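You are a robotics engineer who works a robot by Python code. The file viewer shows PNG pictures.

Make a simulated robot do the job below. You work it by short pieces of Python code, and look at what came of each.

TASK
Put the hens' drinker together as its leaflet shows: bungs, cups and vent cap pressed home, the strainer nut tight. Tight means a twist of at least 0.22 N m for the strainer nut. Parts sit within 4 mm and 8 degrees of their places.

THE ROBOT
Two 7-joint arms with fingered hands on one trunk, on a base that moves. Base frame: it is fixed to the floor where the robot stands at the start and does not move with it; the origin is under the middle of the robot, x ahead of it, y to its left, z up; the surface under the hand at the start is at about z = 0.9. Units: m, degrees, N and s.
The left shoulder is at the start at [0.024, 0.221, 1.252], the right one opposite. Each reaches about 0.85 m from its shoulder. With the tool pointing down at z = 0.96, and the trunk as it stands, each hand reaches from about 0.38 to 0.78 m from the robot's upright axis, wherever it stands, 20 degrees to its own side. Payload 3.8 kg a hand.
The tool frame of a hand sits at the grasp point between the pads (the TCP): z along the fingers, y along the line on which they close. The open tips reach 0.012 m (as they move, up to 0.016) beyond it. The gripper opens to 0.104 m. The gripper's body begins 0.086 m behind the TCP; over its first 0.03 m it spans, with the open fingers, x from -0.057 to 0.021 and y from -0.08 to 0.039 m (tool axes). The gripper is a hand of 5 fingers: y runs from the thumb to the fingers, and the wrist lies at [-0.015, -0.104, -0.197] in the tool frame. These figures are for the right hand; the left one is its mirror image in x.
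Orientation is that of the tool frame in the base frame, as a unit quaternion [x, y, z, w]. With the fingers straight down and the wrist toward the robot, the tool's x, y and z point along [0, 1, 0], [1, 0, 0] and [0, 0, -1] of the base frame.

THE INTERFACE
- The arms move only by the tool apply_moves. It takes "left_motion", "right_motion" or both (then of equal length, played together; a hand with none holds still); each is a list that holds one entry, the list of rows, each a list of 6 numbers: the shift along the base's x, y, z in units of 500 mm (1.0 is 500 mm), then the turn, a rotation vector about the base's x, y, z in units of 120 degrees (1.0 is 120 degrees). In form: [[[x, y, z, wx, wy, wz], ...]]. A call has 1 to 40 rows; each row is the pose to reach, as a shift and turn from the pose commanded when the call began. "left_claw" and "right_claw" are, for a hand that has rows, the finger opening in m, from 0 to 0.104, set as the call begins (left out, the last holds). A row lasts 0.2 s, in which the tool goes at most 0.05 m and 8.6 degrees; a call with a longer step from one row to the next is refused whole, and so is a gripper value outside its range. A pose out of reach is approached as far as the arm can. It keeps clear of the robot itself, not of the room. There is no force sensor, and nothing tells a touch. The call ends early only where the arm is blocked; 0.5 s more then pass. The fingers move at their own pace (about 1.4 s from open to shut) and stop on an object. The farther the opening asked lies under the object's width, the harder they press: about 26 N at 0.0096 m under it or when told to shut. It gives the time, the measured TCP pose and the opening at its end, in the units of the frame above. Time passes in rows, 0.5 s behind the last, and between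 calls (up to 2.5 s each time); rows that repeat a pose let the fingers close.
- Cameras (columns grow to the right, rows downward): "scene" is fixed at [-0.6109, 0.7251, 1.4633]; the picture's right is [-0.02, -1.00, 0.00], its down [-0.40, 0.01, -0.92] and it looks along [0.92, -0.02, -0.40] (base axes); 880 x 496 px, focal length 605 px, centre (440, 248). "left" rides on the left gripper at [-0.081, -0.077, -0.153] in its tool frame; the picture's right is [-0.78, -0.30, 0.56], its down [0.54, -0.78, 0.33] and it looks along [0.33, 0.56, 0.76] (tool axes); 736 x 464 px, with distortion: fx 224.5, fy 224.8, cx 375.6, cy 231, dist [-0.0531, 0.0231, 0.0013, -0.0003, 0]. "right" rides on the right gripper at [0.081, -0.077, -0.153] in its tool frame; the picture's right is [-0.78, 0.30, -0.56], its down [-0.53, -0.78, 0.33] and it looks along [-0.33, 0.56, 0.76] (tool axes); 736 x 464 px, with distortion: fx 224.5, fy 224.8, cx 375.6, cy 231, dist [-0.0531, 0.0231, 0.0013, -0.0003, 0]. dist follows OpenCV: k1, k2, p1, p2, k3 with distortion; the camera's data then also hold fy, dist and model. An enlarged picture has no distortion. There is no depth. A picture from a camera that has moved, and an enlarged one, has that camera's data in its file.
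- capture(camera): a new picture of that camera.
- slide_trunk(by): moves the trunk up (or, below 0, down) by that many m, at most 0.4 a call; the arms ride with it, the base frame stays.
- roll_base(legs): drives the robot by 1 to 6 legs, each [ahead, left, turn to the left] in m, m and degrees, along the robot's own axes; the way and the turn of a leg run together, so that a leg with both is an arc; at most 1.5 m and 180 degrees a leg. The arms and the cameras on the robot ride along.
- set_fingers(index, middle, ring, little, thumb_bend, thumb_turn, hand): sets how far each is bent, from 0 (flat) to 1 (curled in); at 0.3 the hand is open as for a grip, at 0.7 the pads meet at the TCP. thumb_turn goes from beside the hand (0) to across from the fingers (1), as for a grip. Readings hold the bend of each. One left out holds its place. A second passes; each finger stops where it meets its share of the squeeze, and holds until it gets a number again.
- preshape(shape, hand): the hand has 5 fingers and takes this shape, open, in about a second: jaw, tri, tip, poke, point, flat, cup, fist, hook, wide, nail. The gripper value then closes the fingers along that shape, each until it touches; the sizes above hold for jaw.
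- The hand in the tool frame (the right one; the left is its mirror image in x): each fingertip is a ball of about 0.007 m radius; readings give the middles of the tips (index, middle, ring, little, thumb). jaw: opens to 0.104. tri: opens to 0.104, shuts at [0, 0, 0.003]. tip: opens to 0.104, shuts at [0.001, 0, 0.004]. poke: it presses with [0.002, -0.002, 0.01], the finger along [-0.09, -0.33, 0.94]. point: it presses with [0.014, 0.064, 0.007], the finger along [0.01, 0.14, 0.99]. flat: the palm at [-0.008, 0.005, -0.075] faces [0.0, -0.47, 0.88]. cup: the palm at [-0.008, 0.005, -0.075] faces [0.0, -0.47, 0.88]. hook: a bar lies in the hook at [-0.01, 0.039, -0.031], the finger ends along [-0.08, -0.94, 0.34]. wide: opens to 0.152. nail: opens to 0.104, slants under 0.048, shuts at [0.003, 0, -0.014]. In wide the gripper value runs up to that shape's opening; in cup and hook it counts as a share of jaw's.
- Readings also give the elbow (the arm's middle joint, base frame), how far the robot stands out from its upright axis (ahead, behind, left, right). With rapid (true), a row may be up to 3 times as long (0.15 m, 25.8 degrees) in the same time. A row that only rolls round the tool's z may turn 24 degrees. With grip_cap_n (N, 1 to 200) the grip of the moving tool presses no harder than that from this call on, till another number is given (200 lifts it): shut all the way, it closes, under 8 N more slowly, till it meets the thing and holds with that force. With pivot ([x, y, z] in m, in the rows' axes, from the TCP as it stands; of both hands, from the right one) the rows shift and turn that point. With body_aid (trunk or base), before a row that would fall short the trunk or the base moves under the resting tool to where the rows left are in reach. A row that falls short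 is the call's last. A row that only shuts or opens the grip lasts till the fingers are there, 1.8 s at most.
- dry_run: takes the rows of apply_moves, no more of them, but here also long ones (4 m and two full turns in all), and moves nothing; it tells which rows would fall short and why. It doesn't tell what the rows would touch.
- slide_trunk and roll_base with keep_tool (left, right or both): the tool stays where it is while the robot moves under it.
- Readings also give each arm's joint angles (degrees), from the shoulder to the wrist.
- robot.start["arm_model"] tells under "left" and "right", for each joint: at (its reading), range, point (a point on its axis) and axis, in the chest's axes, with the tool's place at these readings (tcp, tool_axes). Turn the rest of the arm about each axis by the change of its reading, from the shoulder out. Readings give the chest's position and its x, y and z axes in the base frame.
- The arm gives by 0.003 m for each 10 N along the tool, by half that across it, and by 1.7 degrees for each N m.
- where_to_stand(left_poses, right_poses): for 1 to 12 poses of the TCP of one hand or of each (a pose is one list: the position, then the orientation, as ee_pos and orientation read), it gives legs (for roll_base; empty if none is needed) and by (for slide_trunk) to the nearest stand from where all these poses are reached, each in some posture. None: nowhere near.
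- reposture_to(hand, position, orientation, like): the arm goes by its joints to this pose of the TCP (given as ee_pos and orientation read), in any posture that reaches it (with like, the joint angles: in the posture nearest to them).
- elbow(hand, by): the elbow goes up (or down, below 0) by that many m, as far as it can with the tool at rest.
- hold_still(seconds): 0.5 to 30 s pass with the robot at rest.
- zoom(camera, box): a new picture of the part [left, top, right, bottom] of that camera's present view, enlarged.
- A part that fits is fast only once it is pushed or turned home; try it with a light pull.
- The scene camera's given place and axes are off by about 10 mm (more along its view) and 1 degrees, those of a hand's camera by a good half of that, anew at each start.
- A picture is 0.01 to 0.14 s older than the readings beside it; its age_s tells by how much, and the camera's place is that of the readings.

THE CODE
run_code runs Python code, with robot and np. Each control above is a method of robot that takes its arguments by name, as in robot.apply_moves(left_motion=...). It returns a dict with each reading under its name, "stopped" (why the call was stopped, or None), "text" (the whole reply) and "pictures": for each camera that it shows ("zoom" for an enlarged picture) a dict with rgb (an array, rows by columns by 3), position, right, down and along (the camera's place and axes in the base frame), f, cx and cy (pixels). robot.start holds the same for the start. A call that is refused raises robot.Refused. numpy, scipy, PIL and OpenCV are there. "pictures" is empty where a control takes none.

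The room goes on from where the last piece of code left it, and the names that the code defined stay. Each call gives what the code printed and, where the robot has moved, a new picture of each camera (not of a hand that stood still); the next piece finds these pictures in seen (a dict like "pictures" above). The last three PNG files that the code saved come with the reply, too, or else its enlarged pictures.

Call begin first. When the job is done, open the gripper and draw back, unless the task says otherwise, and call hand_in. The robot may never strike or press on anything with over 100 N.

Request:
begin()

```text
The code runs in /workdir/runs/start0.
clock: 0.0
left_ee_pos: [0.3532, 0.4739, 1.1966]
left_orientation: [0.707, 0.707, 0.0, 0.0]
left_gripper_width: 0.1035
left_shape: jaw
left_bend: [0.3, 0.3, 0.3, 0.3, 0.3, 0.97]
left_fingertips: [[-0.0055, 0.0579, 0.003], [0.0108, 0.0588, 0.0038], [0.0282, 0.06, 0.0002], [0.0437, 0.0569, -0.019], [-0.0005, -0.059, 0.0017]]
left_joint angles: [-13.0, 67.4, 58.3, 116.6, 79.4, -98.9, 7.0]
left_elbow: [0.0163, 0.4989, 1.1637]
right_ee_pos: [0.5563, 0.0214, 1.2283]
right_orientation: [0.707, 0.707, -0.001, -0.001]
right_gripper_width: 0.1035
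right_shape: jaw
right_bend: [0.3, 0.3, 0.3, 0.3, 0.3, 0.97]
right_fingertips: [[0.0059, 0.0573, 0.0026], [-0.0107, 0.0581, 0.0042], [-0.028, 0.0592, 0.0004], [-0.0425, 0.057, -0.0189], [0.0004, -0.0595, 0.002]]
right_joint angles: [97.9, 12.8, -67.2, 79.3, -123.4, 97.0, -121.9]
right_elbow: [0.3125, -0.258, 1.2897]
trunk travel left (down, up): [-0.325, 0.131]
robot x, y, heading: [0.0036, 0.0014, -0.0]
stands out: [0.633, 0.316, 0.561, 0.334]
chest position: [-0.0165, 0.0008, 1.2534]
chest axes: [[0.9989, 0.0, -0.0472], [0.0, 1.0, -0.0001], [0.0472, 0.0001, 0.9989]]
at 0 s; pictures: scene, right, left
```

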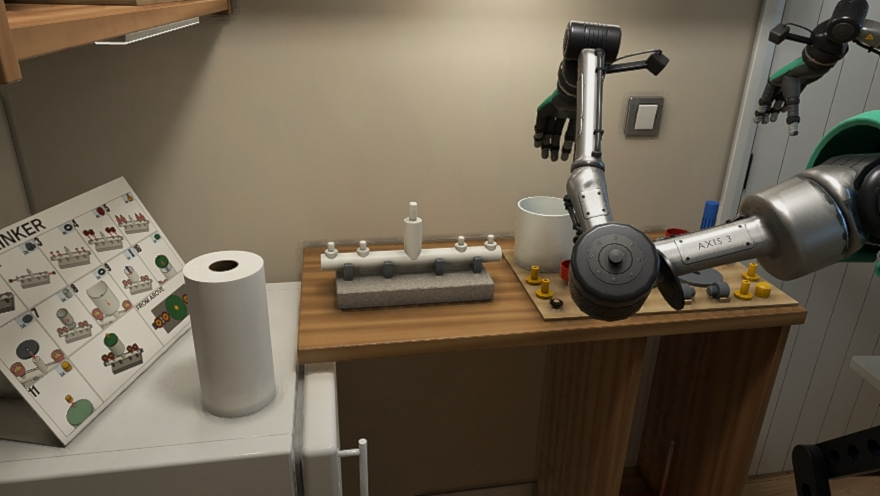

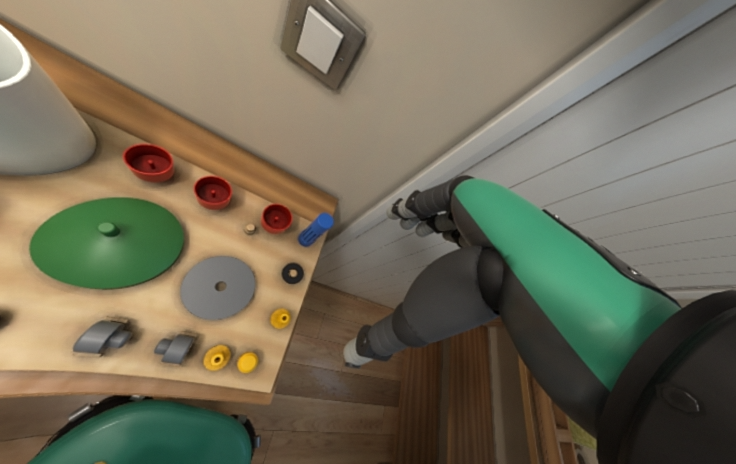

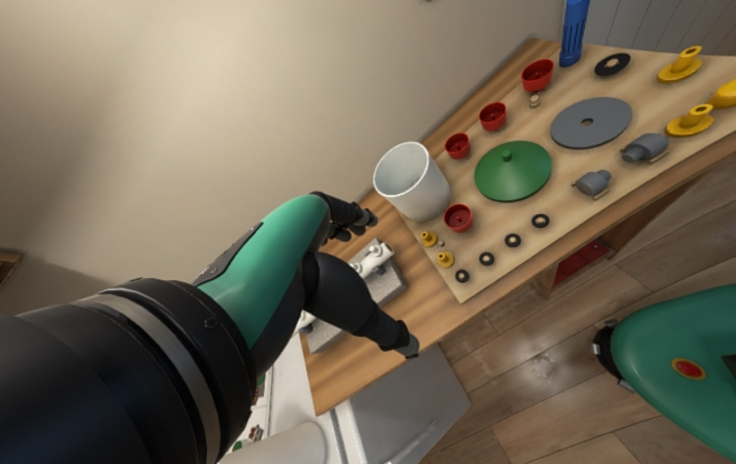

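```python
from PIL import Image
import cv2, json
def save(p,name):
    Image.fromarray(np.asarray(p['rgb']).astype(np.uint8)).save(name)
r=robot.zoom(camera='scene',box=[0,170,200,450])
p=r['pictures']['zoom'];print(p['rgb'].shape,{k:v for k,v in p.items() if k!='rgb'})
save(p,'a.png')
r=robot.zoom(camera='scene',box=[300,180,560,330]);save(r['pictures']['zoom'],'b.png')
print(robot.start.keys())
print(robot.start['arm_model'])
```

```text
(496, 880, 3) {'position': array([-0.6109,  0.7251,  1.4633]), 'right': array([-0.0224, -0.9997,  0.    ]), 'down': array([-0.3982,  0.0089, -0.9173]), 'along': array([ 0.917 , -0.0205, -0.3983]), 'f': 1072.4, 'cx': 779.4, 'cy': 138.2, 'age_s': 0.115}
dict_keys(['stopped', 'text', 'clock', 'left_ee_pos', 'left_orientation', 'left_gripper_width', 'left_shape', 'left_bend', 'left_fingertips', 'left_joint angles', 'left_elbow', 'right_ee_pos', 'right_orientation', 'right_gripper_width', 'right_shape', 'right_bend', 'right_fingertips', 'right_joint angles', 'right_elbow', 'trunk travel left (down, up)', 'robot x, y, heading', 'stands out', 'chest position', 'chest axes', 'pictures', 'arm_model'])
{'left': {'at': [-13.01, 67.41, 58.26, 116.59, 79.39, -98.93, 7.01], 'range': [[-66.0, 170.0], [-23.0, 147.0], [-147.0, 147.0], [2.0, 144.0], [-164.0, 164.0], [-115.0, 115.0], [-172.0, 172.0]], 'point': [[0.0398, 0.1519, 0.0003], [0.0398, 0.2209, 0.0003], [0.0322, 0.3018, -0.0325], [0.0349, 0.5002, -0.0898], [0.1105, 0.5163, -0.0129], [0.2566, 0.4892, 0.1535], [0.2917, 0.4892, 0.1111]], 'axis': [[0.0, -1.0, -0.0001], [0.9744, 0.0, -0.225], [0.0864, -0.9234, 0.3741], [0.7194, -0.2019, -0.6646], [-0.655, 0.1212, -0.7458], [-0.0947, -0.9924, -0.0781], [-0.6388, 0.0004, 0.7693]], 'slides': [False, False, False, False, False, False, False], 'tcp': [0.3702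, 0.4742, -0.0386], 'tool_axes': [[0.0008, 1.0, 0.0001], [0.9989, -0.0008, 0.0472], [0.0472, 0.0001, -0.9989]]}, 'right': {'at': [97.86, 12.79, -67.2, 79.31, -123.36, 97.04, -121.92], 'range': [[-66.0, 170.0], [-23.0, 147.0], [-147.0, 147.0], [2.0, 144.0], [-164.0, 164.0], [-115.0, 115.0], [-172.0, 172.0]], 'point': [[0.0398, -0.1522, 0.0002], [0.0398, -0.2213, 0.0002], [0.1244, -0.2407, 0.0119], [0.3263, -0.2593, 0.0514], [0.3877, -0.1823, 0.0981], [0.4604, 0.0055, 0.1939], [0.4954, 0.0055, 0.1516]], 'axis': [[0.0, -1.0, -0.0001], [0.1369, 0.0001, -0.9906], [0.966, -0.2215, 0.1335], [-0.2112, -0.3781, 0.9014], [0.3257, 0.8422, 0.4296], [-0.6536, 0.5289, -0.5413], [0.6381, 0.0004, -0.77]], 'slides': [False, False, False, False, False, False, False], 'tcp': [0.5738, 0.0206, 0.0017], 'tool_axes': [[-0.0002, 1.0, 0.0004], [0.9989, 0.0001, 0.0462], [0.0462, 0.0005, -0.9989]]}}
at 0 s; pictures: a.png, b.png
```

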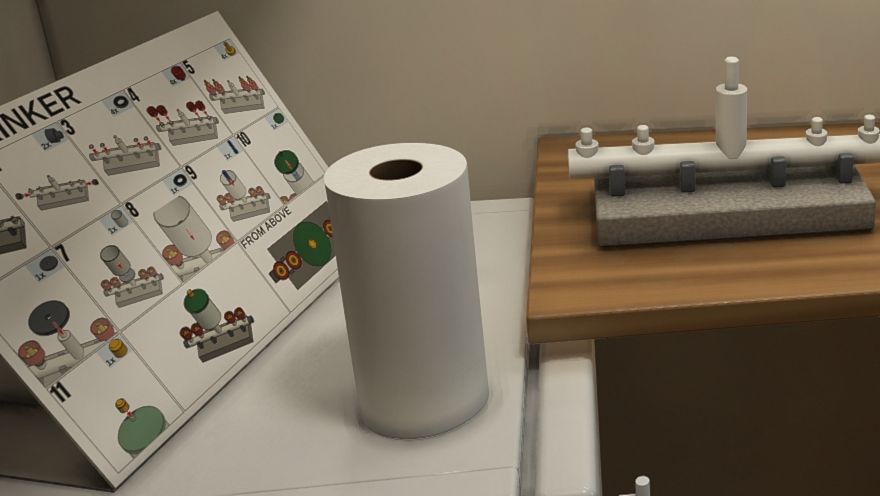

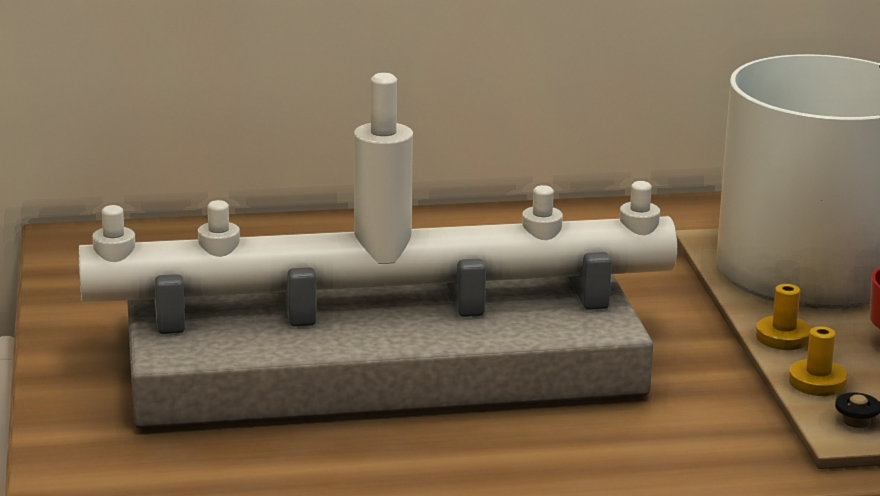

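```python
r=robot.zoom(camera='scene',box=[0,195,160,290]);save(r['pictures']['zoom'],'a.png')
r=robot.zoom(camera='scene',box=[0,260,190,370]);save(r['pictures']['zoom'],'b.png')
r=robot.zoom(camera='scene',box=[0,320,190,440]);save(r['pictures']['zoom'],'c.png')
```

```text
at 0 s; pictures: a.png, b.png, c.png
```

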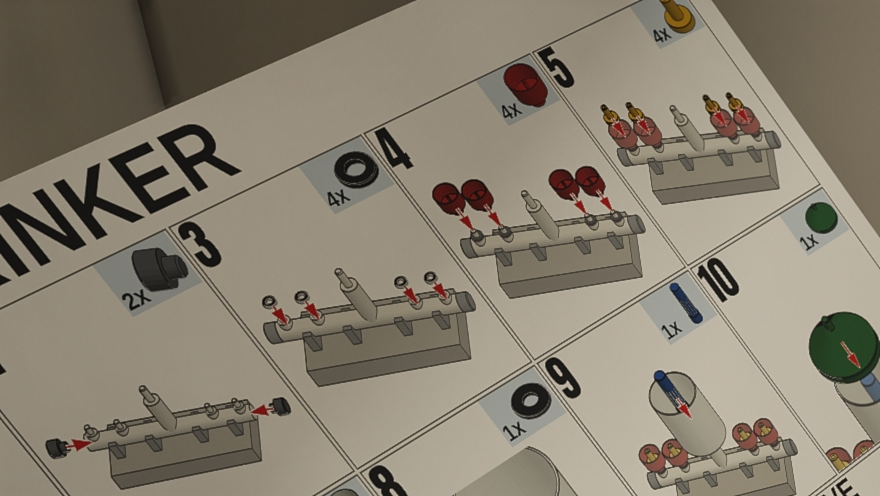

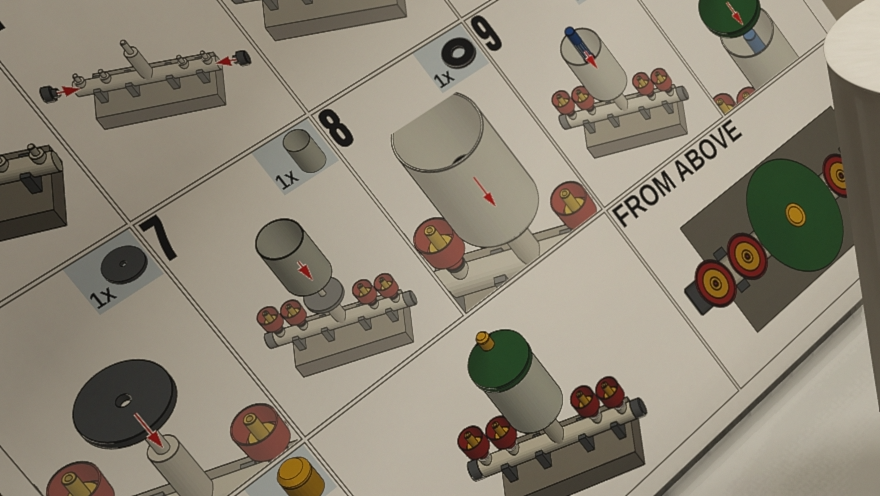

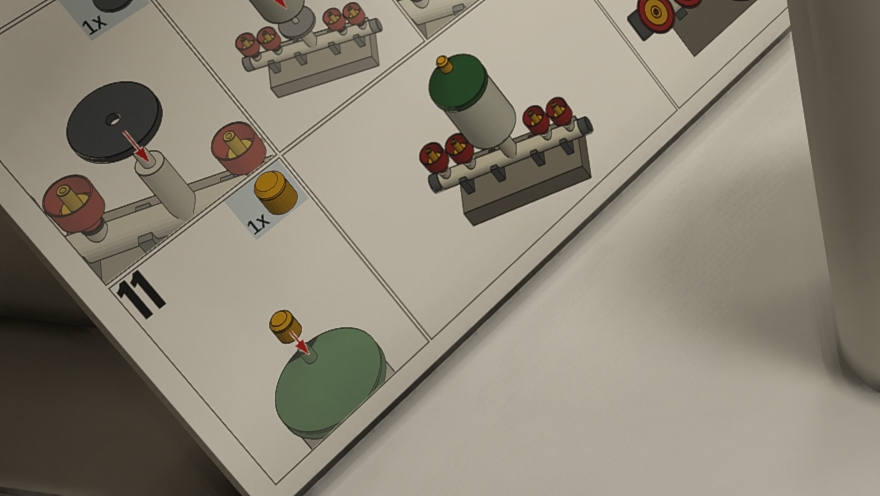

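```python
r=robot.zoom(camera='right',box=[0,120,360,400]);save(r['pictures']['zoom'],'a.png')
r=robot.zoom(camera='left',box=[360,100,620,310]);save(r['pictures']['zoom'],'b.png')
r=robot.zoom(camera='left',box=[490,0,736,200]);save(r['pictures']['zoom'],'c.png')
for c in ['left','right','scene']:
    print(c,{k:v for k,v in robot.start['pictures'][c].items() if k!='rgb'})
import time
```

```text
left {'position': array([0.2757, 0.3932, 1.3501]), 'right': array([-0.2975, -0.7754, -0.5571]), 'down': array([-0.7759,  0.5364, -0.3323]), 'along': array([ 0.5564,  0.3333, -0.7611]), 'f': 224.5, 'cx': 375.6, 'cy': 231.0, 'fy': 224.8, 'dist': array([-0.0531,  0.0231,  0.0013, -0.0003,  0.    ]), 'model': 'radial', 'age_s': 0.117}
right {'position': array([0.4805, 0.1017, 1.3804]), 'right': array([ 0.297 , -0.7768,  0.5554]), 'down': array([-0.7768, -0.5348, -0.3323]), 'along': array([ 0.5551, -0.3328, -0.7623]), 'f': 224.5, 'cx': 375.6, 'cy': 231.0, 'fy': 224.8, 'dist': array([-0.0531,  0.0231,  0.0013, -0.0003,  0.    ]), 'model': 'radial', 'age_s': 0.118}
scene {'position': array([-0.6109,  0.7251,  1.4633]), 'right': array([-0.0224, -0.9997,  0.    ]), 'down': array([-0.3982,  0.0089, -0.9173]), 'along': array([ 0.917 , -0.0205, -0.3983]), 'f': 605.4, 'cx': 440.0, 'cy': 248.0, 'age_s': 0.115}
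at 0 s; pictures: a.png, b.png, c.png
```

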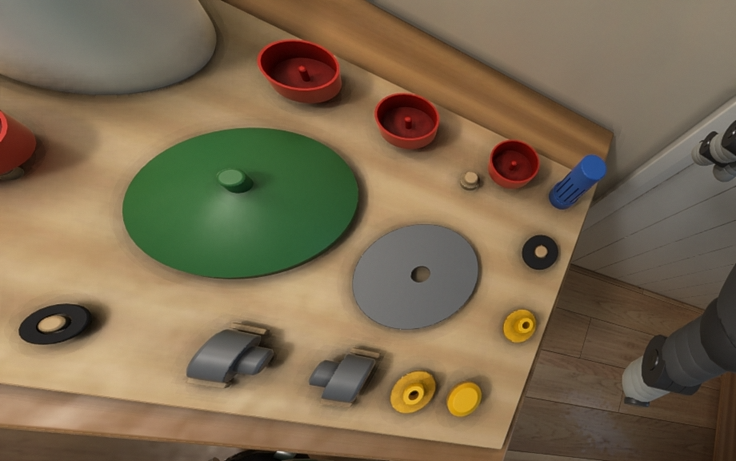

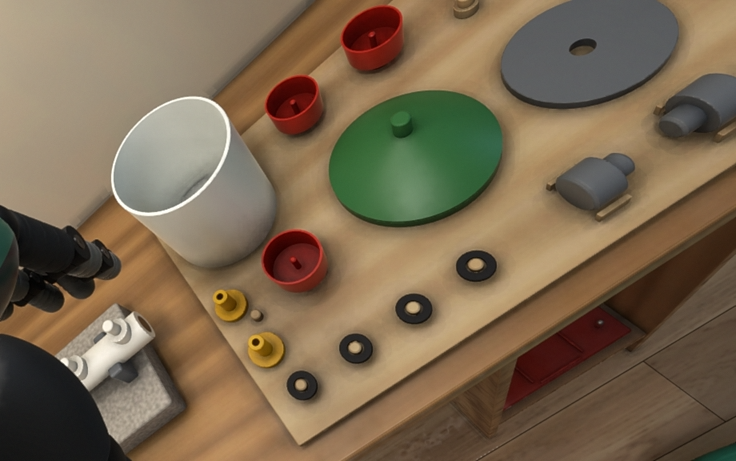

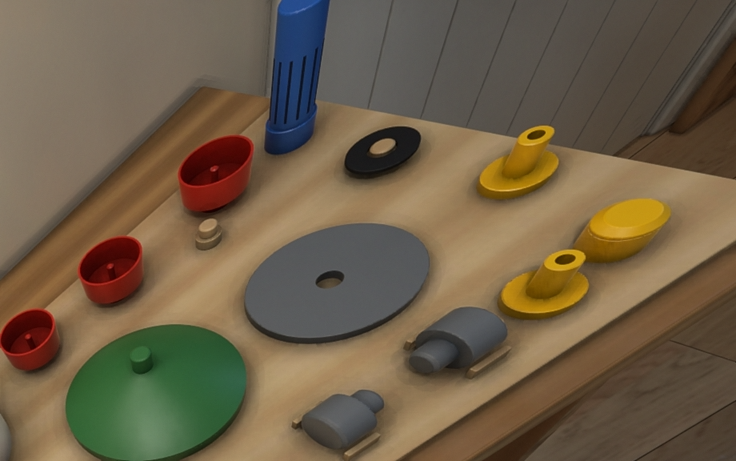

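```python
lib = r'''
import numpy as np, cv2, time, pickle
from PIL import Image, ImageDraw
from scipy.spatial.transform import Rotation as Rot
from scipy.optimize import least_squares
np.set_printoptions(precision=4,suppress=True,linewidth=160)
def A(*x):
    return np.array(x[0] if len(x)==1 else x,dtype=float)
def unit(v):
    v=A(v);return v/np.linalg.norm(v)
def save(p,name):
    im=p['rgb'] if isinstance(p,dict) else p
    Image.fromarray(np.asarray(im).astype(np.uint8)).save(name)
def camK(p):
    K=np.array([[p['f'],0,p['cx']],[0,p.get('fy',p['f']),p['cy']],[0,0,1.]])
    d=np.array(p.get('dist',np.zeros(5)),float)
    return K,d
def camR(p):
    M=np.array([p['right'],p['down'],p['along']],float).T
    U,S,V=np.linalg.svd(M);return U@V
def ray(p,uv):
    K,d=camK(p)
    uv=np.array(uv,float).reshape(-1,1,2)
    xy=cv2.undistortPointsIter(uv,K,d,None,None,(3,50,1e-9)).reshape(-1,2) if np.any(d) else (uv.reshape(-1,2)-K[:2,2])/np.diag(K)[:2]
    v=np.c_[xy,np.ones(len(xy))]@camR(p).T
    v/=np.linalg.norm(v,axis=1)[:,None]
    return v[0] if len(v)==1 else v
def proj(p,X):
    K,d=camK(p)
    X=np.array(X,float);sh=X.shape
    c=(X.reshape(-1,3)-A(p['position']))@camR(p)
    z=np.maximum(c[:,2],1e-4)
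    x=c[:,0]/z;y=c[:,1]/z;r2=x*x+y*y
    k=1+d[0]*r2+d[1]*r2*r2+d[4]*r2**3
    xd=x*k+2*d[2]*x*y+d[3]*(r2+2*x*x);yd=y*k+d[2]*(r2+2*y*y)+2*d[3]*x*y
    return np.c_[K[0,0]*xd+K[0,2],K[1,1]*yd+K[1,2]].reshape(sh[:-1]+(2,))
def onz(p,uv,z):
    v=ray(p,uv);o=A(p['position'])
    t=(z-o[2])/v[...,2]
    return o+v*np.asarray(t)[...,None]
def tri(obs):
    M=np.zeros((3,3));b=np.zeros(3)
    for p,uv in obs:
        v=ray(p,uv);P=np.eye(3)-np.outer(v,v);M+=P;b+=P@A(p['position'])
    X=np.linalg.solve(M,b)
    return X,[round(float(np.linalg.norm(np.cross(X-A(p['position']),ray(p,uv))))*1000,1) for p,uv in obs]
def ortho(p,z,x0,x1,y0,y1,res=0.0005,grid=0.02):
    xs=np.arange(x1,x0,-res);ys=np.arange(y1,y0,-res)
    X,Y=np.meshgrid(xs,ys,indexing='ij')
    uv=proj(p,np.stack([X,Y,np.full_like(X,z)],-1)).astype(np.float32)
    im=cv2.remap(np.asarray(p['rgb']).astype(np.uint8),uv[...,0],uv[...,1],cv2.INTER_CUBIC)
    if grid:
        ov=im.copy()
        for x in np.arange(np.ceil(x0/grid)*grid,x1,grid):
            r=int(round((x1-x)/res));cv2.line(ov,(0,r),(im.shape[1],r),(0,255,255),1)
        for y in np.arange(np.ceil(y0/grid)*grid,y1,grid):
            c=int(round((y1-y)/res));cv2.line(ov,(c,0),(c,im.shape[0]),(0,255,255),1)
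        im=cv2.addWeighted(ov,0.25,im,0.75,0)
        for x in np.arange(np.ceil(x0/grid)*grid,x1,grid):
            r=int(round((x1-x)/res));cv2.putText(im,'%.2f'%x,(2,r-2),0,0.35,(0,255,255),1)
        for y in np.arange(np.ceil(y0/grid)*grid,y1,grid):
            c=int(round((y1-y)/res));cv2.putText(im,'%.2f'%y,(c+2,10),0,0.35,(0,255,255),1)
    return im
'''
open('lib.py','w').write(lib); exec(lib)
S=robot.start['pictures']
L,R_,SC=S['left'],S['right'],S['scene']
print('lid knob',tri([(L,(506,154)),(R_,(108,228))]))
print('disc',tri([(L,(587,121)),(R_,(220,286))]))
print('washer',tri([(L,(613,63)),(R_,(292,273))]))
print('board corner',tri([(L,(461,302)),(SC,(543,320))]))
print('table corner',tri([(L,(316,415)),(SC,(299,350))]))
print('float',tri([(L,(441,255)),(SC,(543,277))]))
for n,uv in dict(t1=(331,242),t2=(363,241),riser=(413,203),t3=(460,236),t4=(490,235)).items(): print(n,ray(SC,uv))
save(ortho(L,0.905,0.25,0.70,-0.05,0.75,0.0008,0.05),'a.png')
save(ortho(R_,0.905,0.25,0.70,-0.05,0.75,0.0008,0.05),'b.png')
save(ortho(SC,0.905,0.25,0.70,-0.05,0.95,0.0008,0.05),'c.png')
```

```text
lid knob (array([0.5329, 0.2745, 0.9745]), [6.2, 6.2])
disc (array([0.5329, 0.1303, 0.916 ]), [5.1, 5.1])
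washer (array([0.6091, 0.0339, 0.913 ]), [6.9, 6.9])
board corner (array([0.3651, 0.4964, 0.8848]), [15.2, 15.2])
table corner (array([0.2726, 0.9385, 0.88  ]), [13.4, 13.4])
float (array([0.453 , 0.4817, 0.9291]), [17.6, 17.6])
t1 [ 0.9103  0.1569 -0.383 ]
t2 [ 0.917   0.1057 -0.3846]
riser [ 0.9441  0.0233 -0.3289]
t3 [ 0.9235 -0.0537 -0.3798]
t4 [ 0.9204 -0.1029 -0.3772]
at 0 s; pictures: a.png, b.png, c.png
```

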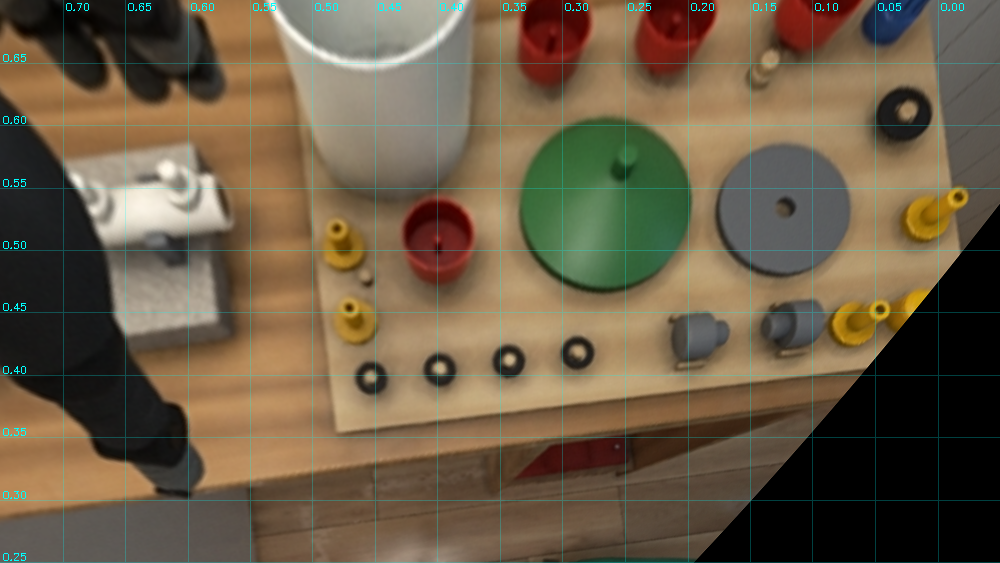

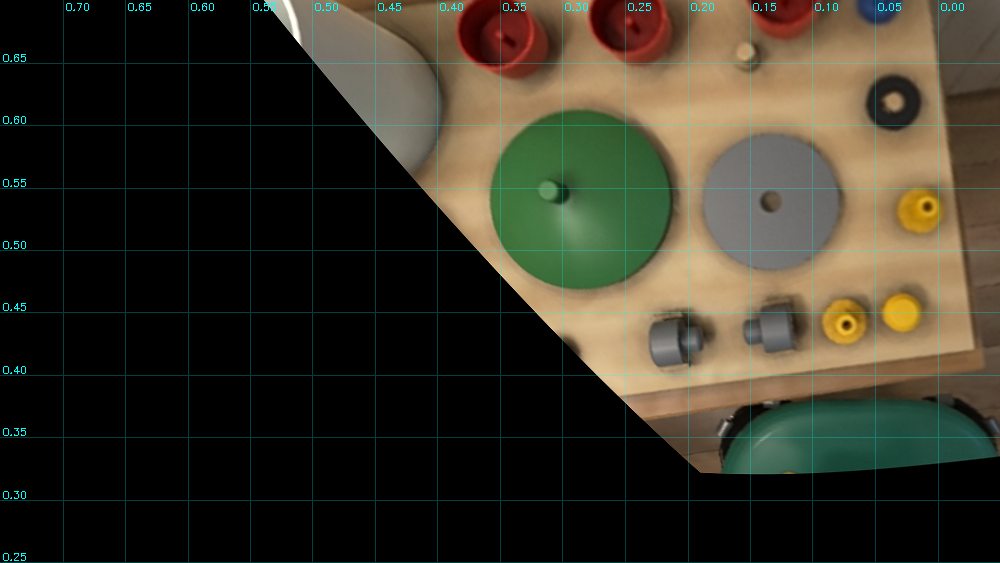

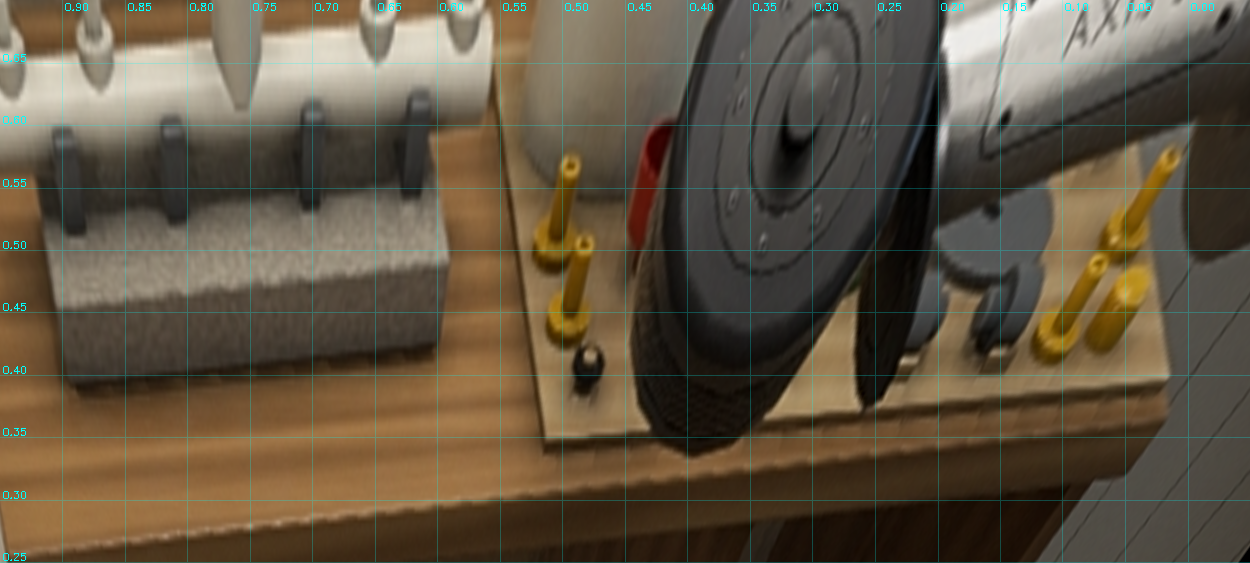

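```python
lib2 = r'''
G={'st':None,'cmd':{}}
def upd(r):
    G['st']={k:v for k,v in r.items() if k not in('pictures',)}
    if r.get('pictures'): G['pics']=r['pictures']
    if r.get('stopped'): print('STOPPED:',r['stopped'])
    return r
def pose(h,st=None):
    s=st or G['st'];return A(s[h+'_ee_pos']),Rot.from_quat(s[h+'_orientation'])
def cmdpose(h):
    if h not in G['cmd']: G['cmd'][h]=pose(h)
    return G['cmd'][h]
def resync(h=None):
    for k in ([h] if h else ['left','right']): G['cmd'].pop(k,None)
R0=Rot.from_matrix(np.array([[0,1,0],[1,0,0],[0,0,-1.]]).T)
def rv(ax,deg): return Rot.from_rotvec(unit(ax)*np.radians(deg))
def down(yaw=0,pitch=0,roll=0):
    # pitch>0: fingers point forward (away from wrist); roll>0: about heading axis
    return rv([0,0,1],yaw)*rv([0,1,0],-pitch)*rv([1,0,0],roll)*R0
def mkrows(h,wps,step=0.03,astep=6.):
    p0,r0=cmdpose(h);p,r=p0,r0;out=[]
    for (q,s) in wps:
        q=p if q is None else A(q);s=r if s is None else s
        dr=(s*r.inv()).as_rotvec()
        n=max(1,int(np.ceil(max(np.linalg.norm(q-p)/step,np.degrees(np.linalg.norm(dr))/astep)-1e-6)))
        for i in range(1,n+1): out.append((p+(q-p)*i/n,Rot.from_rotvec(dr*i/n)*r))
        p,r=q,s
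    return out
def torows(p0,r0,ps):
    return [[float(v) for v in np.r_[(p-p0)/0.5,np.degrees((r*r0.inv()).as_rotvec())/120]] for p,r in ps]
def run(h,ps,claw=None,**kw):
    i=0
    while i<len(ps):
        p0,r0=cmdpose(h)
        ch=[]
        for q in ps[i:i+40]:
            if np.degrees((q[1]*r0.inv()).magnitude())>115: break
            ch.append(q)
        a={h+'_motion':[torows(p0,r0,ch)]}
        if claw is not None and i==0: a[h+'_claw']=float(claw)
        a.update(kw)
        r=upd(robot.apply_moves(**a));i+=len(ch)
        G['cmd'][h]=ch[-1]
        if r.get('stopped') or 'short' in r['text']:
            print('TEXT:',[l for l in r['text'].split('\n') if not l.startswith(('left_','right_','chest','trunk t','stands','robot x','clock'))]);resync(h);G['fail']=True;return r
    G['fail']=False
    return r
def go(h,p=None,R=None,claw=None,step=0.035,astep=7.,hold=0,**kw):
    ps=mkrows(h,[(p,R)],step,astep);ps+=[ps[-1]]*hold
    return run(h,ps,claw,**kw)
def path(h,wps,claw=None,step=0.035,astep=7.,hold=0,**kw):
    ps=mkrows(h,wps,step,astep);ps+=[ps[-1]]*hold
    return run(h,ps,claw,**kw)
def rel(h,d,**kw):
    return go(h,cmdpose(h)[0]+A(d),None,**kw)
def err(h):
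    p,r=pose(h);q,s=cmdpose(h)
    return (p-q)*1000,np.degrees((r*s.inv()).as_rotvec())
def show(h):
    s=G['st'];p,r=pose(h)
    print(h,'pos',p,'err mm',err(h)[0].round(1),'deg',err(h)[1].round(1),'w',s[h+'_gripper_width'],'elb',s[h+'_elbow'],'q',s[h+'_joint angles'])
def dry(h,wps):
    p0,r0=cmdpose(h)
    ps=mkrows(h,wps,0.3,45)
    r=robot.dry_run(**{h+'_motion':[torows(p0,r0,ps)]})
    return r['text']
def cap(c):
    r=robot.capture(camera=c);p=dict(r['pictures'][c]);p['cam']=c
    if c!='scene': p['tool']=pose(c)
    return p
def zoom(c,box):
    r=robot.zoom(camera=c,box=[float(b) for b in box]);p=dict(r['pictures']['zoom']);p['cam']=c
    if c!='scene': p['tool']=pose(c)
    return p
'''
open('lib2.py','w').write(lib2); exec(lib2)
upd(robot.start)
print(dry('left',[([0.36,0.62,1.22],down(10,-15))]))
r=go('left',[0.36,0.62,1.22],down(10,-15));show('left')
print(r['text'])
```

```text
every row is in reach
left fingertips at the last pose, as now bent (base frame): [[0.414, 0.624, 1.203], [0.412, 0.641, 1.202], [0.411, 0.658, 1.206], [0.41, 0.673, 1.225], [0.302, 0.61, 1.235]]
left pos [0.3582 0.6213 1.2223] err mm [-1.8  1.3  2.3] deg [-0.  -0.1  0.2] w 0.1037 elb [0.0496, 0.5149, 1.2672] q [-13.6, 90.1, 49.8, 74.6, 83.4, -100.3, -6.8]
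clock: 1.5
left_ee_pos: [0.3582, 0.6213, 1.2223]
left_orientation: [0.636, 0.76, -0.1, -0.083]
left_gripper_width: 0.1037
left_shape: jaw
left_bend: [0.3, 0.3, 0.3, 0.3, 0.3, 0.97]
left_fingertips: [[-0.0055, 0.0579, 0.003], [0.0108, 0.0588, 0.0038], [0.0282, 0.06, 0.0002], [0.0437, 0.0569, -0.019], [-0.0005, -0.059, 0.0017]]
left_joint angles: [-13.6, 90.1, 49.8, 74.6, 83.4, -100.3, -6.8]
left_elbow: [0.0496, 0.5149, 1.2672]
right_ee_pos: [0.5568, 0.0216, 1.2278]
right_orientation: [0.707, 0.707, -0.001, -0.001]
right_gripper_width: 0.1035
right_shape: jaw
right_bend: [0.3, 0.3, 0.3, 0.3, 0.3, 0.97]
right_fingertips: [[0.0059, 0.0573, 0.0026], [-0.0107, 0.0581, 0.0042], [-0.028, 0.0592, 0.0004], [-0.0425, 0.057, -0.0189], [0.0004, -0.0595, 0.002]]
right_joint angles: [97.8, 12.8, -67.2, 79.3, -123.4, 97.0, -121.9]
right_elbow: [0.3125, -0.258, 1.2897]
left joints allow a turn about the tool's z of: [50.0, -140.0]
trunk travel left (down, up): [-0.325, 0.131]
robot x, y, heading: [0.0036, 0.0014, -0.0]
stands out: [0.634, 0.316, 0.691, 0.334]
chest position: [-0.0163, 0.0009, 1.2534]
chest axes: [[0.9989, 0.0, -0.0474], [0.0, 1.0, -0.0002], [0.0474, 0.0002, 0.9989]]
at 2 s; pictures: scene, left
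```

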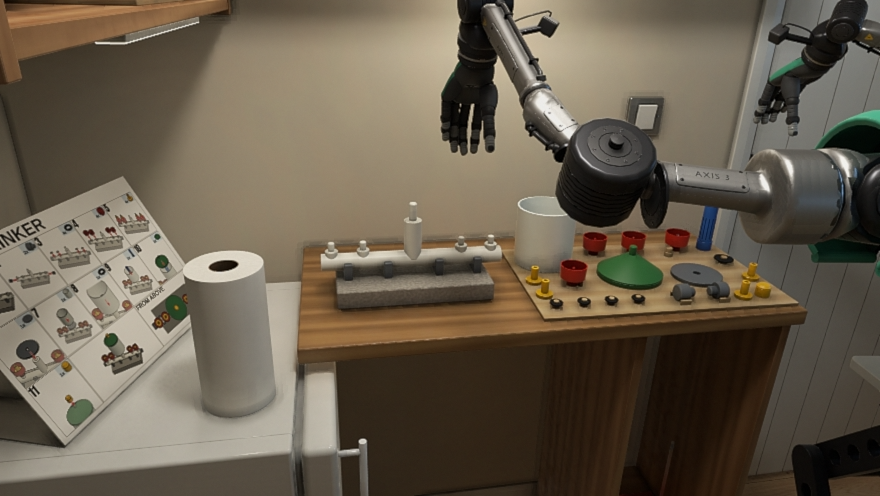

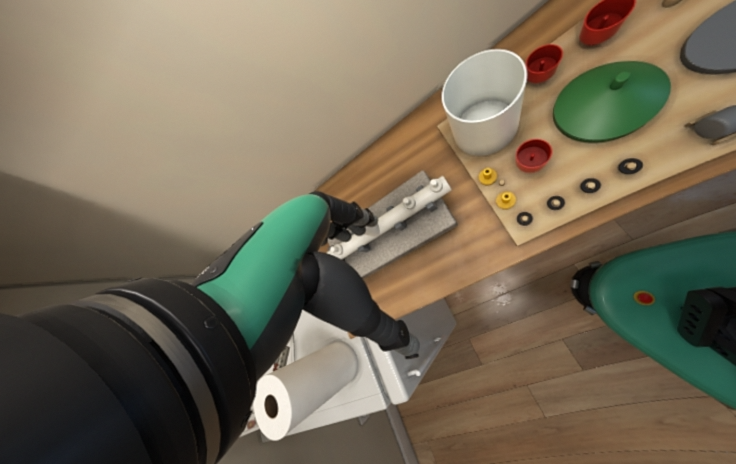

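```python
SZ={}
SZ['a']=zoom('scene',[505,235,655,320]);save(SZ['a'],'a.png')
SZ['b']=zoom('scene',[640,225,790,310]);save(SZ['b'],'b.png')
SZ['c']=zoom('scene',[500,185,660,275]);save(SZ['c'],'c.png')
SZ['d']=zoom('scene',[310,195,460,280])
SZ['e']=zoom('scene',[380,195,530,280])
SZ['full']=cap('scene')
```

```text
at 2 s; pictures: a.png, b.png, c.png
```

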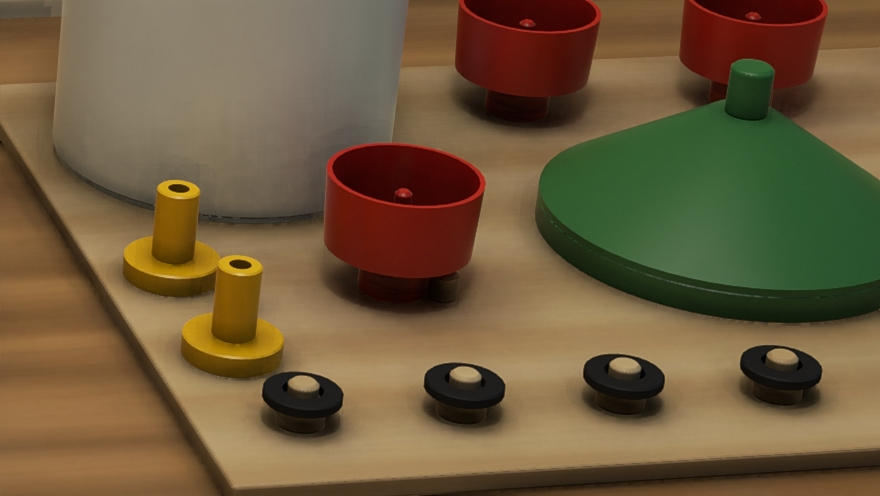

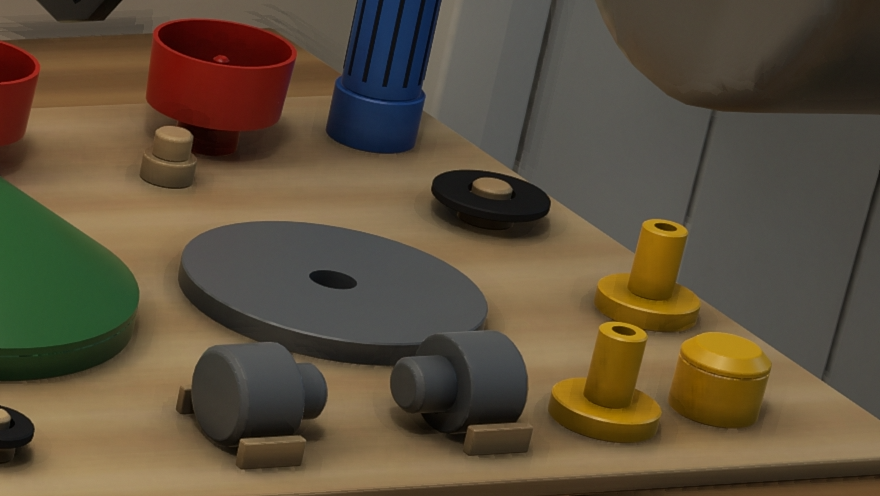

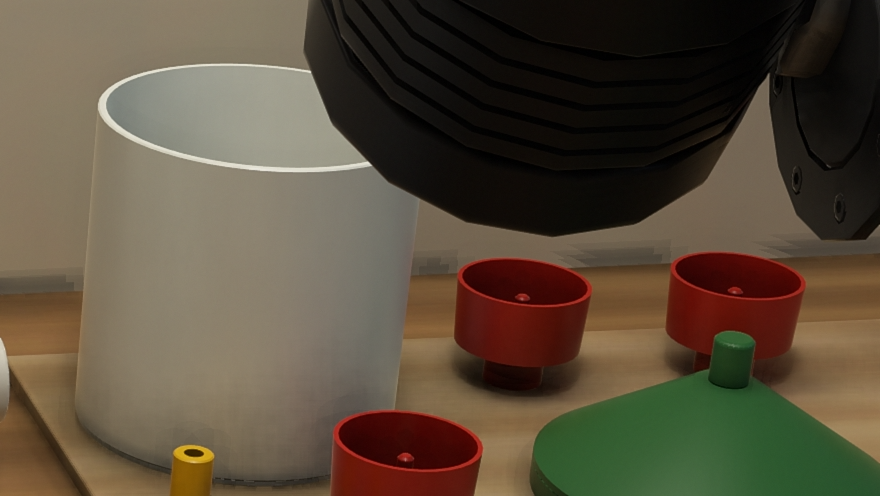

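```python
r=go('right',[0.45,-0.18,1.2],down(0,0),hold=2);show('right')
r=go('left',[0.42,0.30,1.18],down(0,0),hold=2);show('left')
r=upd(robot.roll_base(legs=[[0,0.3,0]]));resync();print(r['text'])
```

```text
right pos [ 0.4499 -0.1799  1.1998] err mm [-0.1  0.1 -0.2] deg [0.  0.2 0. ] w 0.1036 elb [0.2057, -0.4532, 1.2464] q [85.6, 56.9, -55.3, 122.1, -111.2, 98.2, -123.6]
left pos [0.4194 0.3001 1.1814] err mm [-0.6  0.1  1.4] deg [ 0.1  0.1 -0. ] w 0.1037 elb [0.061, 0.5114, 1.2927] q [-15.3, 96.5, 40.5, 127.0, 84.0, -76.0, 42.6]
clock: 9.4
left_ee_pos: [0.4202, 0.6063, 1.1809]
left_orientation: [0.708, 0.706, 0.0, -0.001]
left_gripper_width: 0.1037
left_shape: jaw
left_bend: [0.3, 0.3, 0.3, 0.3, 0.3, 0.97]
left_fingertips: [[-0.0055, 0.0579, 0.003], [0.0108, 0.0588, 0.0038], [0.0282, 0.06, 0.0002], [0.0437, 0.0569, -0.019], [-0.0005, -0.059, 0.0017]]
left_joint angles: [-15.3, 96.5, 40.5, 127.0, 84.0, -76.0, 42.6]
left_elbow: [0.0654, 0.8151, 1.2897]
right_ee_pos: [0.4488, 0.1245, 1.201]
right_orientation: [0.708, 0.707, -0.001, -0.001]
right_gripper_width: 0.1036
right_shape: jaw
right_bend: [0.3, 0.3, 0.3, 0.3, 0.3, 0.97]
right_fingertips: [[0.0059, 0.0573, 0.0026], [-0.0107, 0.0581, 0.0042], [-0.028, 0.0592, 0.0004], [-0.0425, 0.057, -0.0189], [0.0004, -0.0595, 0.002]]
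right_joint angles: [86.0, 56.8, -55.1, 121.9, -110.9, 98.6, -123.6]
right_elbow: [0.2087, -0.1471, 1.2441]
trunk travel left (down, up): [-0.322, 0.134]
robot x, y, heading: [-0.0002, 0.3061, -0.2]
stands out: [0.525, 0.316, 0.58, 0.526]
chest position: [-0.0153, 0.3057, 1.2512]
chest axes: [[0.9988, -0.0014, -0.0491], [0.0014, 1.0, -0.0009], [0.0491, 0.0008, 0.9988]]
at 9 s; pictures: scene, right, left
```

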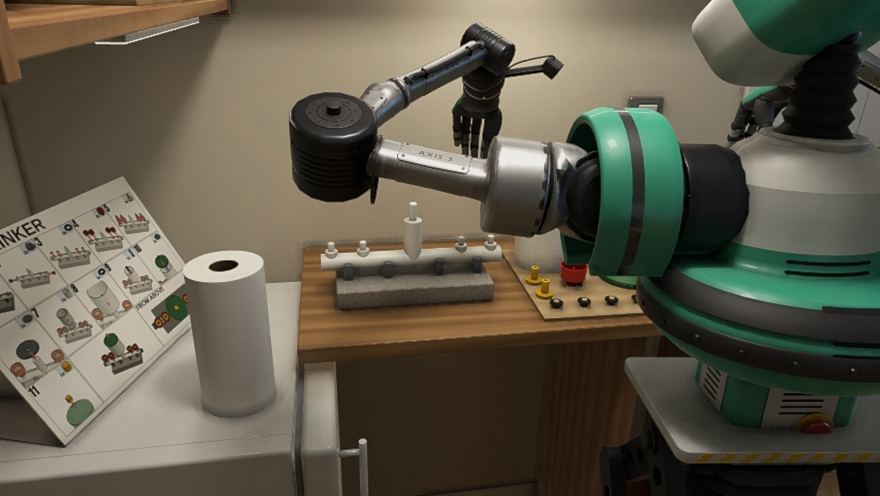

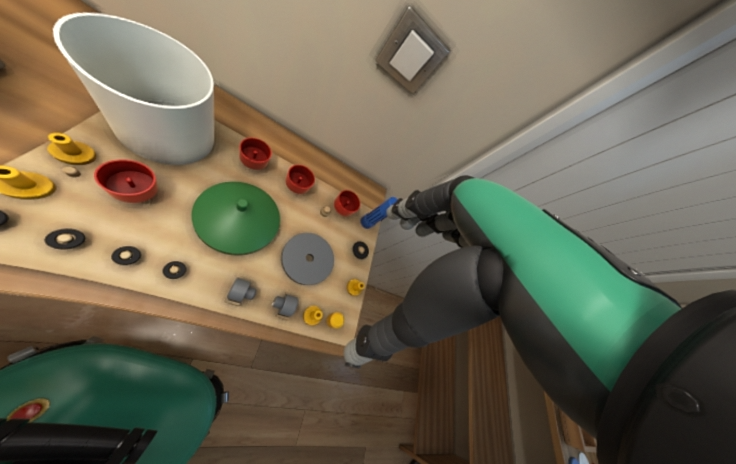

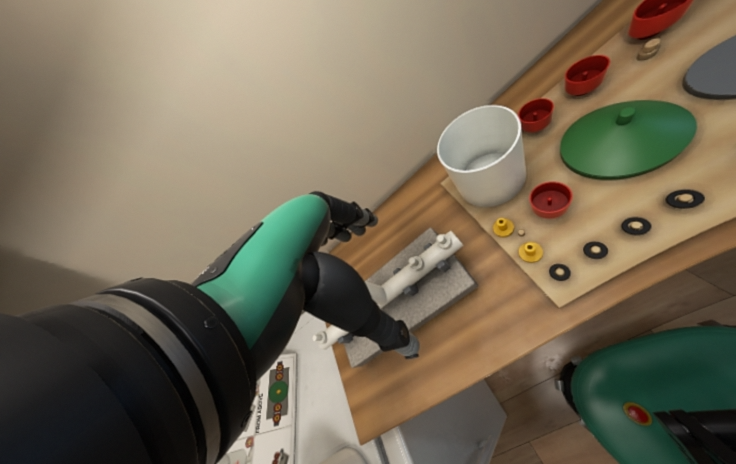

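```python
tgt=([0.27,0.88,1.25],down(95,10))
print(dry('left',[tgt]))
r=go('left',*tgt,hold=2);show('left')
```

```text
every row is in reach
left fingertips at the last pose, as now bent (base frame): [[0.27, 0.937, 1.258], [0.253, 0.937, 1.257], [0.236, 0.936, 1.261], [0.221, 0.928, 1.279], [0.274, 0.822, 1.238]]
left pos [0.2693 0.8793 1.2519] err mm [-0.7 -0.7  1.9] deg [0.3 0.1 0.1] w 0.1037 elb [-0.0589, 0.7638, 1.3958] q [42.0, 128.2, -25.4, 118.6, 77.8, -101.3, 97.5]
at 14 s; pictures: scene, left
```

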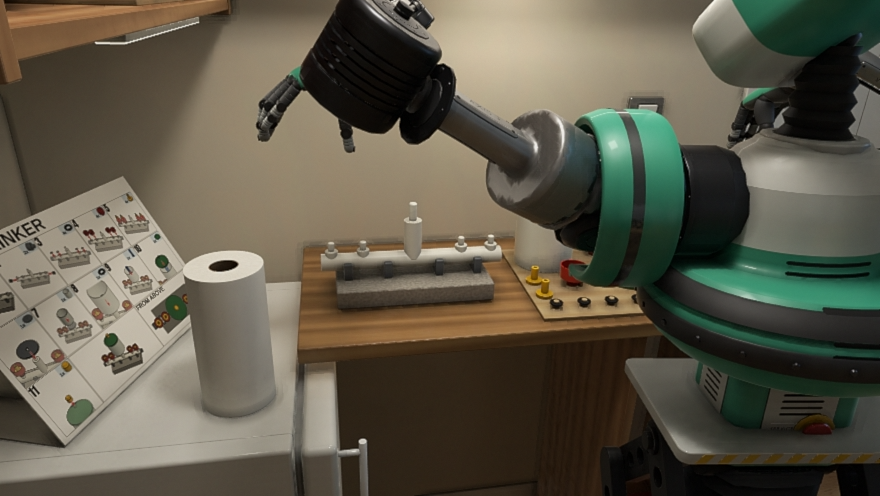

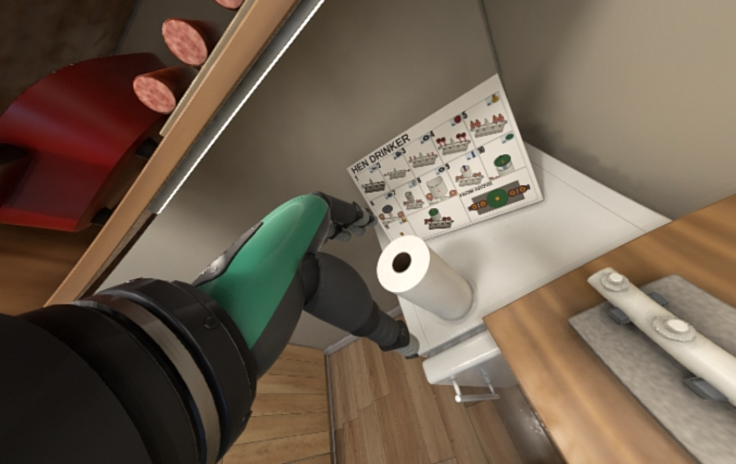

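```python
save(zoom('left',[335,125,465,235]),'a.png')
save(zoom('left',[420,70,550,170]),'b.png')
save(zoom('left',[415,150,555,240]),'c.png')
```

```text
at 14 s; pictures: a.png, b.png, c.png
```

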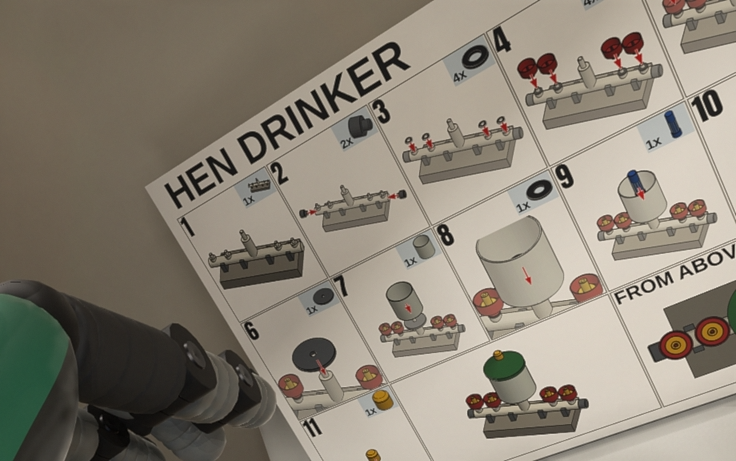

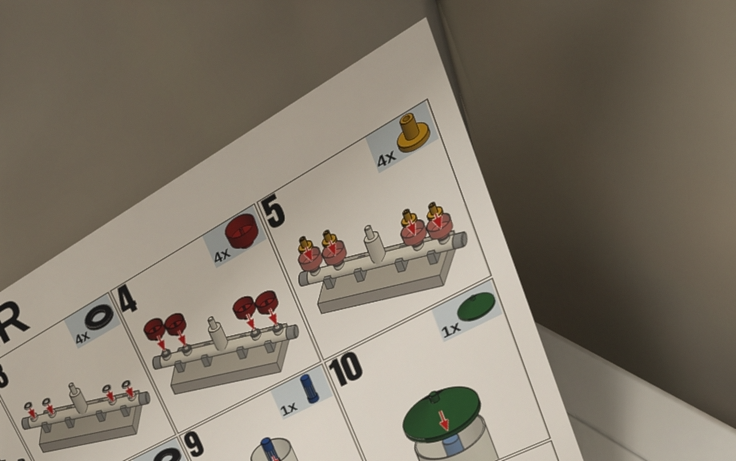

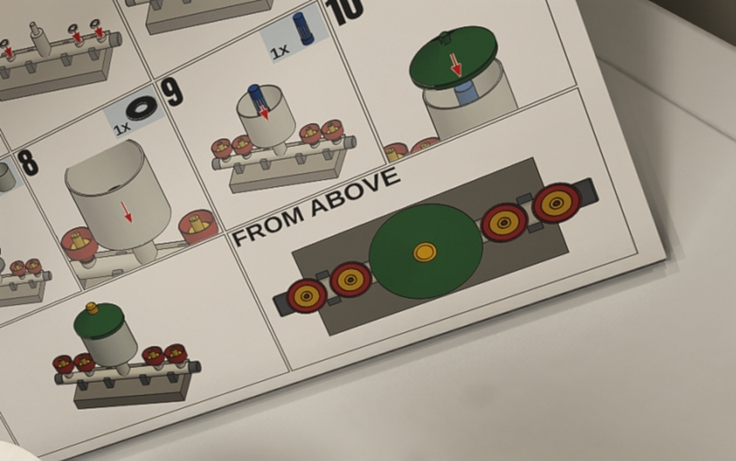

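```python
r=go('left',[0.42,0.62,1.18],down(0,0),hold=1);show('left')
r=go('right',[0.40,-0.05,1.2],down(0,0),hold=1);show('right')
F0=dict(cupA=[0.49,0.405,0.95],cupB=[0.655,0.325,0.95],cupC=[0.67,0.235,0.95],cupD=[0.685,0.125,0.95],
 flA=[0.50,0.485,0.94],flB=[0.44,0.475,0.94],flC=[0.44,0.075,0.94],flD=[0.53,0.015,0.94],
 s1=[0.40,0.46,0.915],s2=[0.405,0.405,0.915],s3=[0.412,0.35,0.915],s4=[0.418,0.295,0.915],
 disc=[0.535,0.13,0.916],washer=[0.61,0.035,0.915],knob=[0.535,0.275,0.975],tank=[0.60,0.46,1.03],
 bungL=[0.43,0.20,0.925],bungR=[0.44,0.135,0.925],cap=[0.45,0.03,0.93],nut=[0.69,0.05,0.96],
 n1=[0.53,0.605,0.99],n2=[0.525,0.665,0.99],riser=[0.51,0.76,1.06],n3=[0.50,0.86,0.99],n4=[0.495,0.92,0.99])
def zoomat(c,X,size=0.08,full=None):
    p=full or cap(c);H,W=p['rgb'].shape[:2]
    X=A(X);d=(X-A(p['position']))@A(p['along'])
    if d<0.03: return None
    u,v=proj(p,X)
    if not(5<u<W-5 and 5<v<H-5): return None
    h=max(H/6.,p['f']*size/np.linalg.norm(X-A(p['position'])));h=min(h,H);w=h*W/H
    l=np.clip(u-w/2,0,W-w);t=np.clip(v-h/2,0,H-h)
    return zoom(c,[round(l),round(t),round(l+w),round(t+h)])
def survey(c,names,size=0.08):
    f=cap(c);out={'full':f}
    for n in names:
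        u,v=proj(f,F0[n]);W=736
        uu=u if c=='left' else 751-u
        if c!='scene' and ((uu<380 and v>190+max(0,(310-uu))*0.5) ): continue
        z=zoomat(c,F0[n],0.16 if n=='tank' else size,f)
        if z is not None: out[n]=z
    return out
cands=[([0.45,0.55,1.13],down(0,0)),([0.45,0.62,1.13],down(-45,-10)),([0.48,0.68,1.14],down(-80,10)),([0.48,0.45,1.13],down(30,-20)),([0.5,0.45,1.12],down(0,-20,20)),([0.40,0.55,1.1],down(-30,25,0)),([0.52,0.48,1.12],down(70,0,0)),([0.45,0.8,1.15],down(0,0,0)),([0.45,0.85,1.15],down(-30,0,0))]
for c in cands: print(dry('left',[c]).split('\n')[0])
t=time.time();V={'left':[],'right':[]}
V['left'].append(survey('left',F0));print(time.time()-t,V['left'][0].keys())
```

```text
left pos [0.4179 0.6185 1.1796] err mm [-2.1 -1.5 -0.4] deg [-0.1  0.1  0.2] w 0.1037 elb [0.0857, 0.8115, 1.2184] q [40.5, 78.5, -9.7, 126.3, 75.5, -89.7, 37.6]
right pos [ 0.4004 -0.0504  1.2007] err mm [ 0.4 -0.4  0.7] deg [ 0.1  0.1 -0. ] w 0.1036 elb [0.028, -0.2094, 1.27] q [77.4, 94.2, -47.2, 124.2, -92.5, 80.3, -148.5]
every row is in reach
every row is in reach
every row is in reach
every row is in reach
every row is in reach
every row is in reach
every row is in reach
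every row is in reach
every row is in reach
19.777445554733276 dict_keys(['full', 'cupA', 'cupB', 'cupC', 'flA', 'flB', 's1', 's2', 's3', 's4', 'knob', 'tank', 'n1', 'n2'])
at 19 s; pictures: scene, right, left, 051_zoom.png, 052_zoom.png, 053_zoom.png
```

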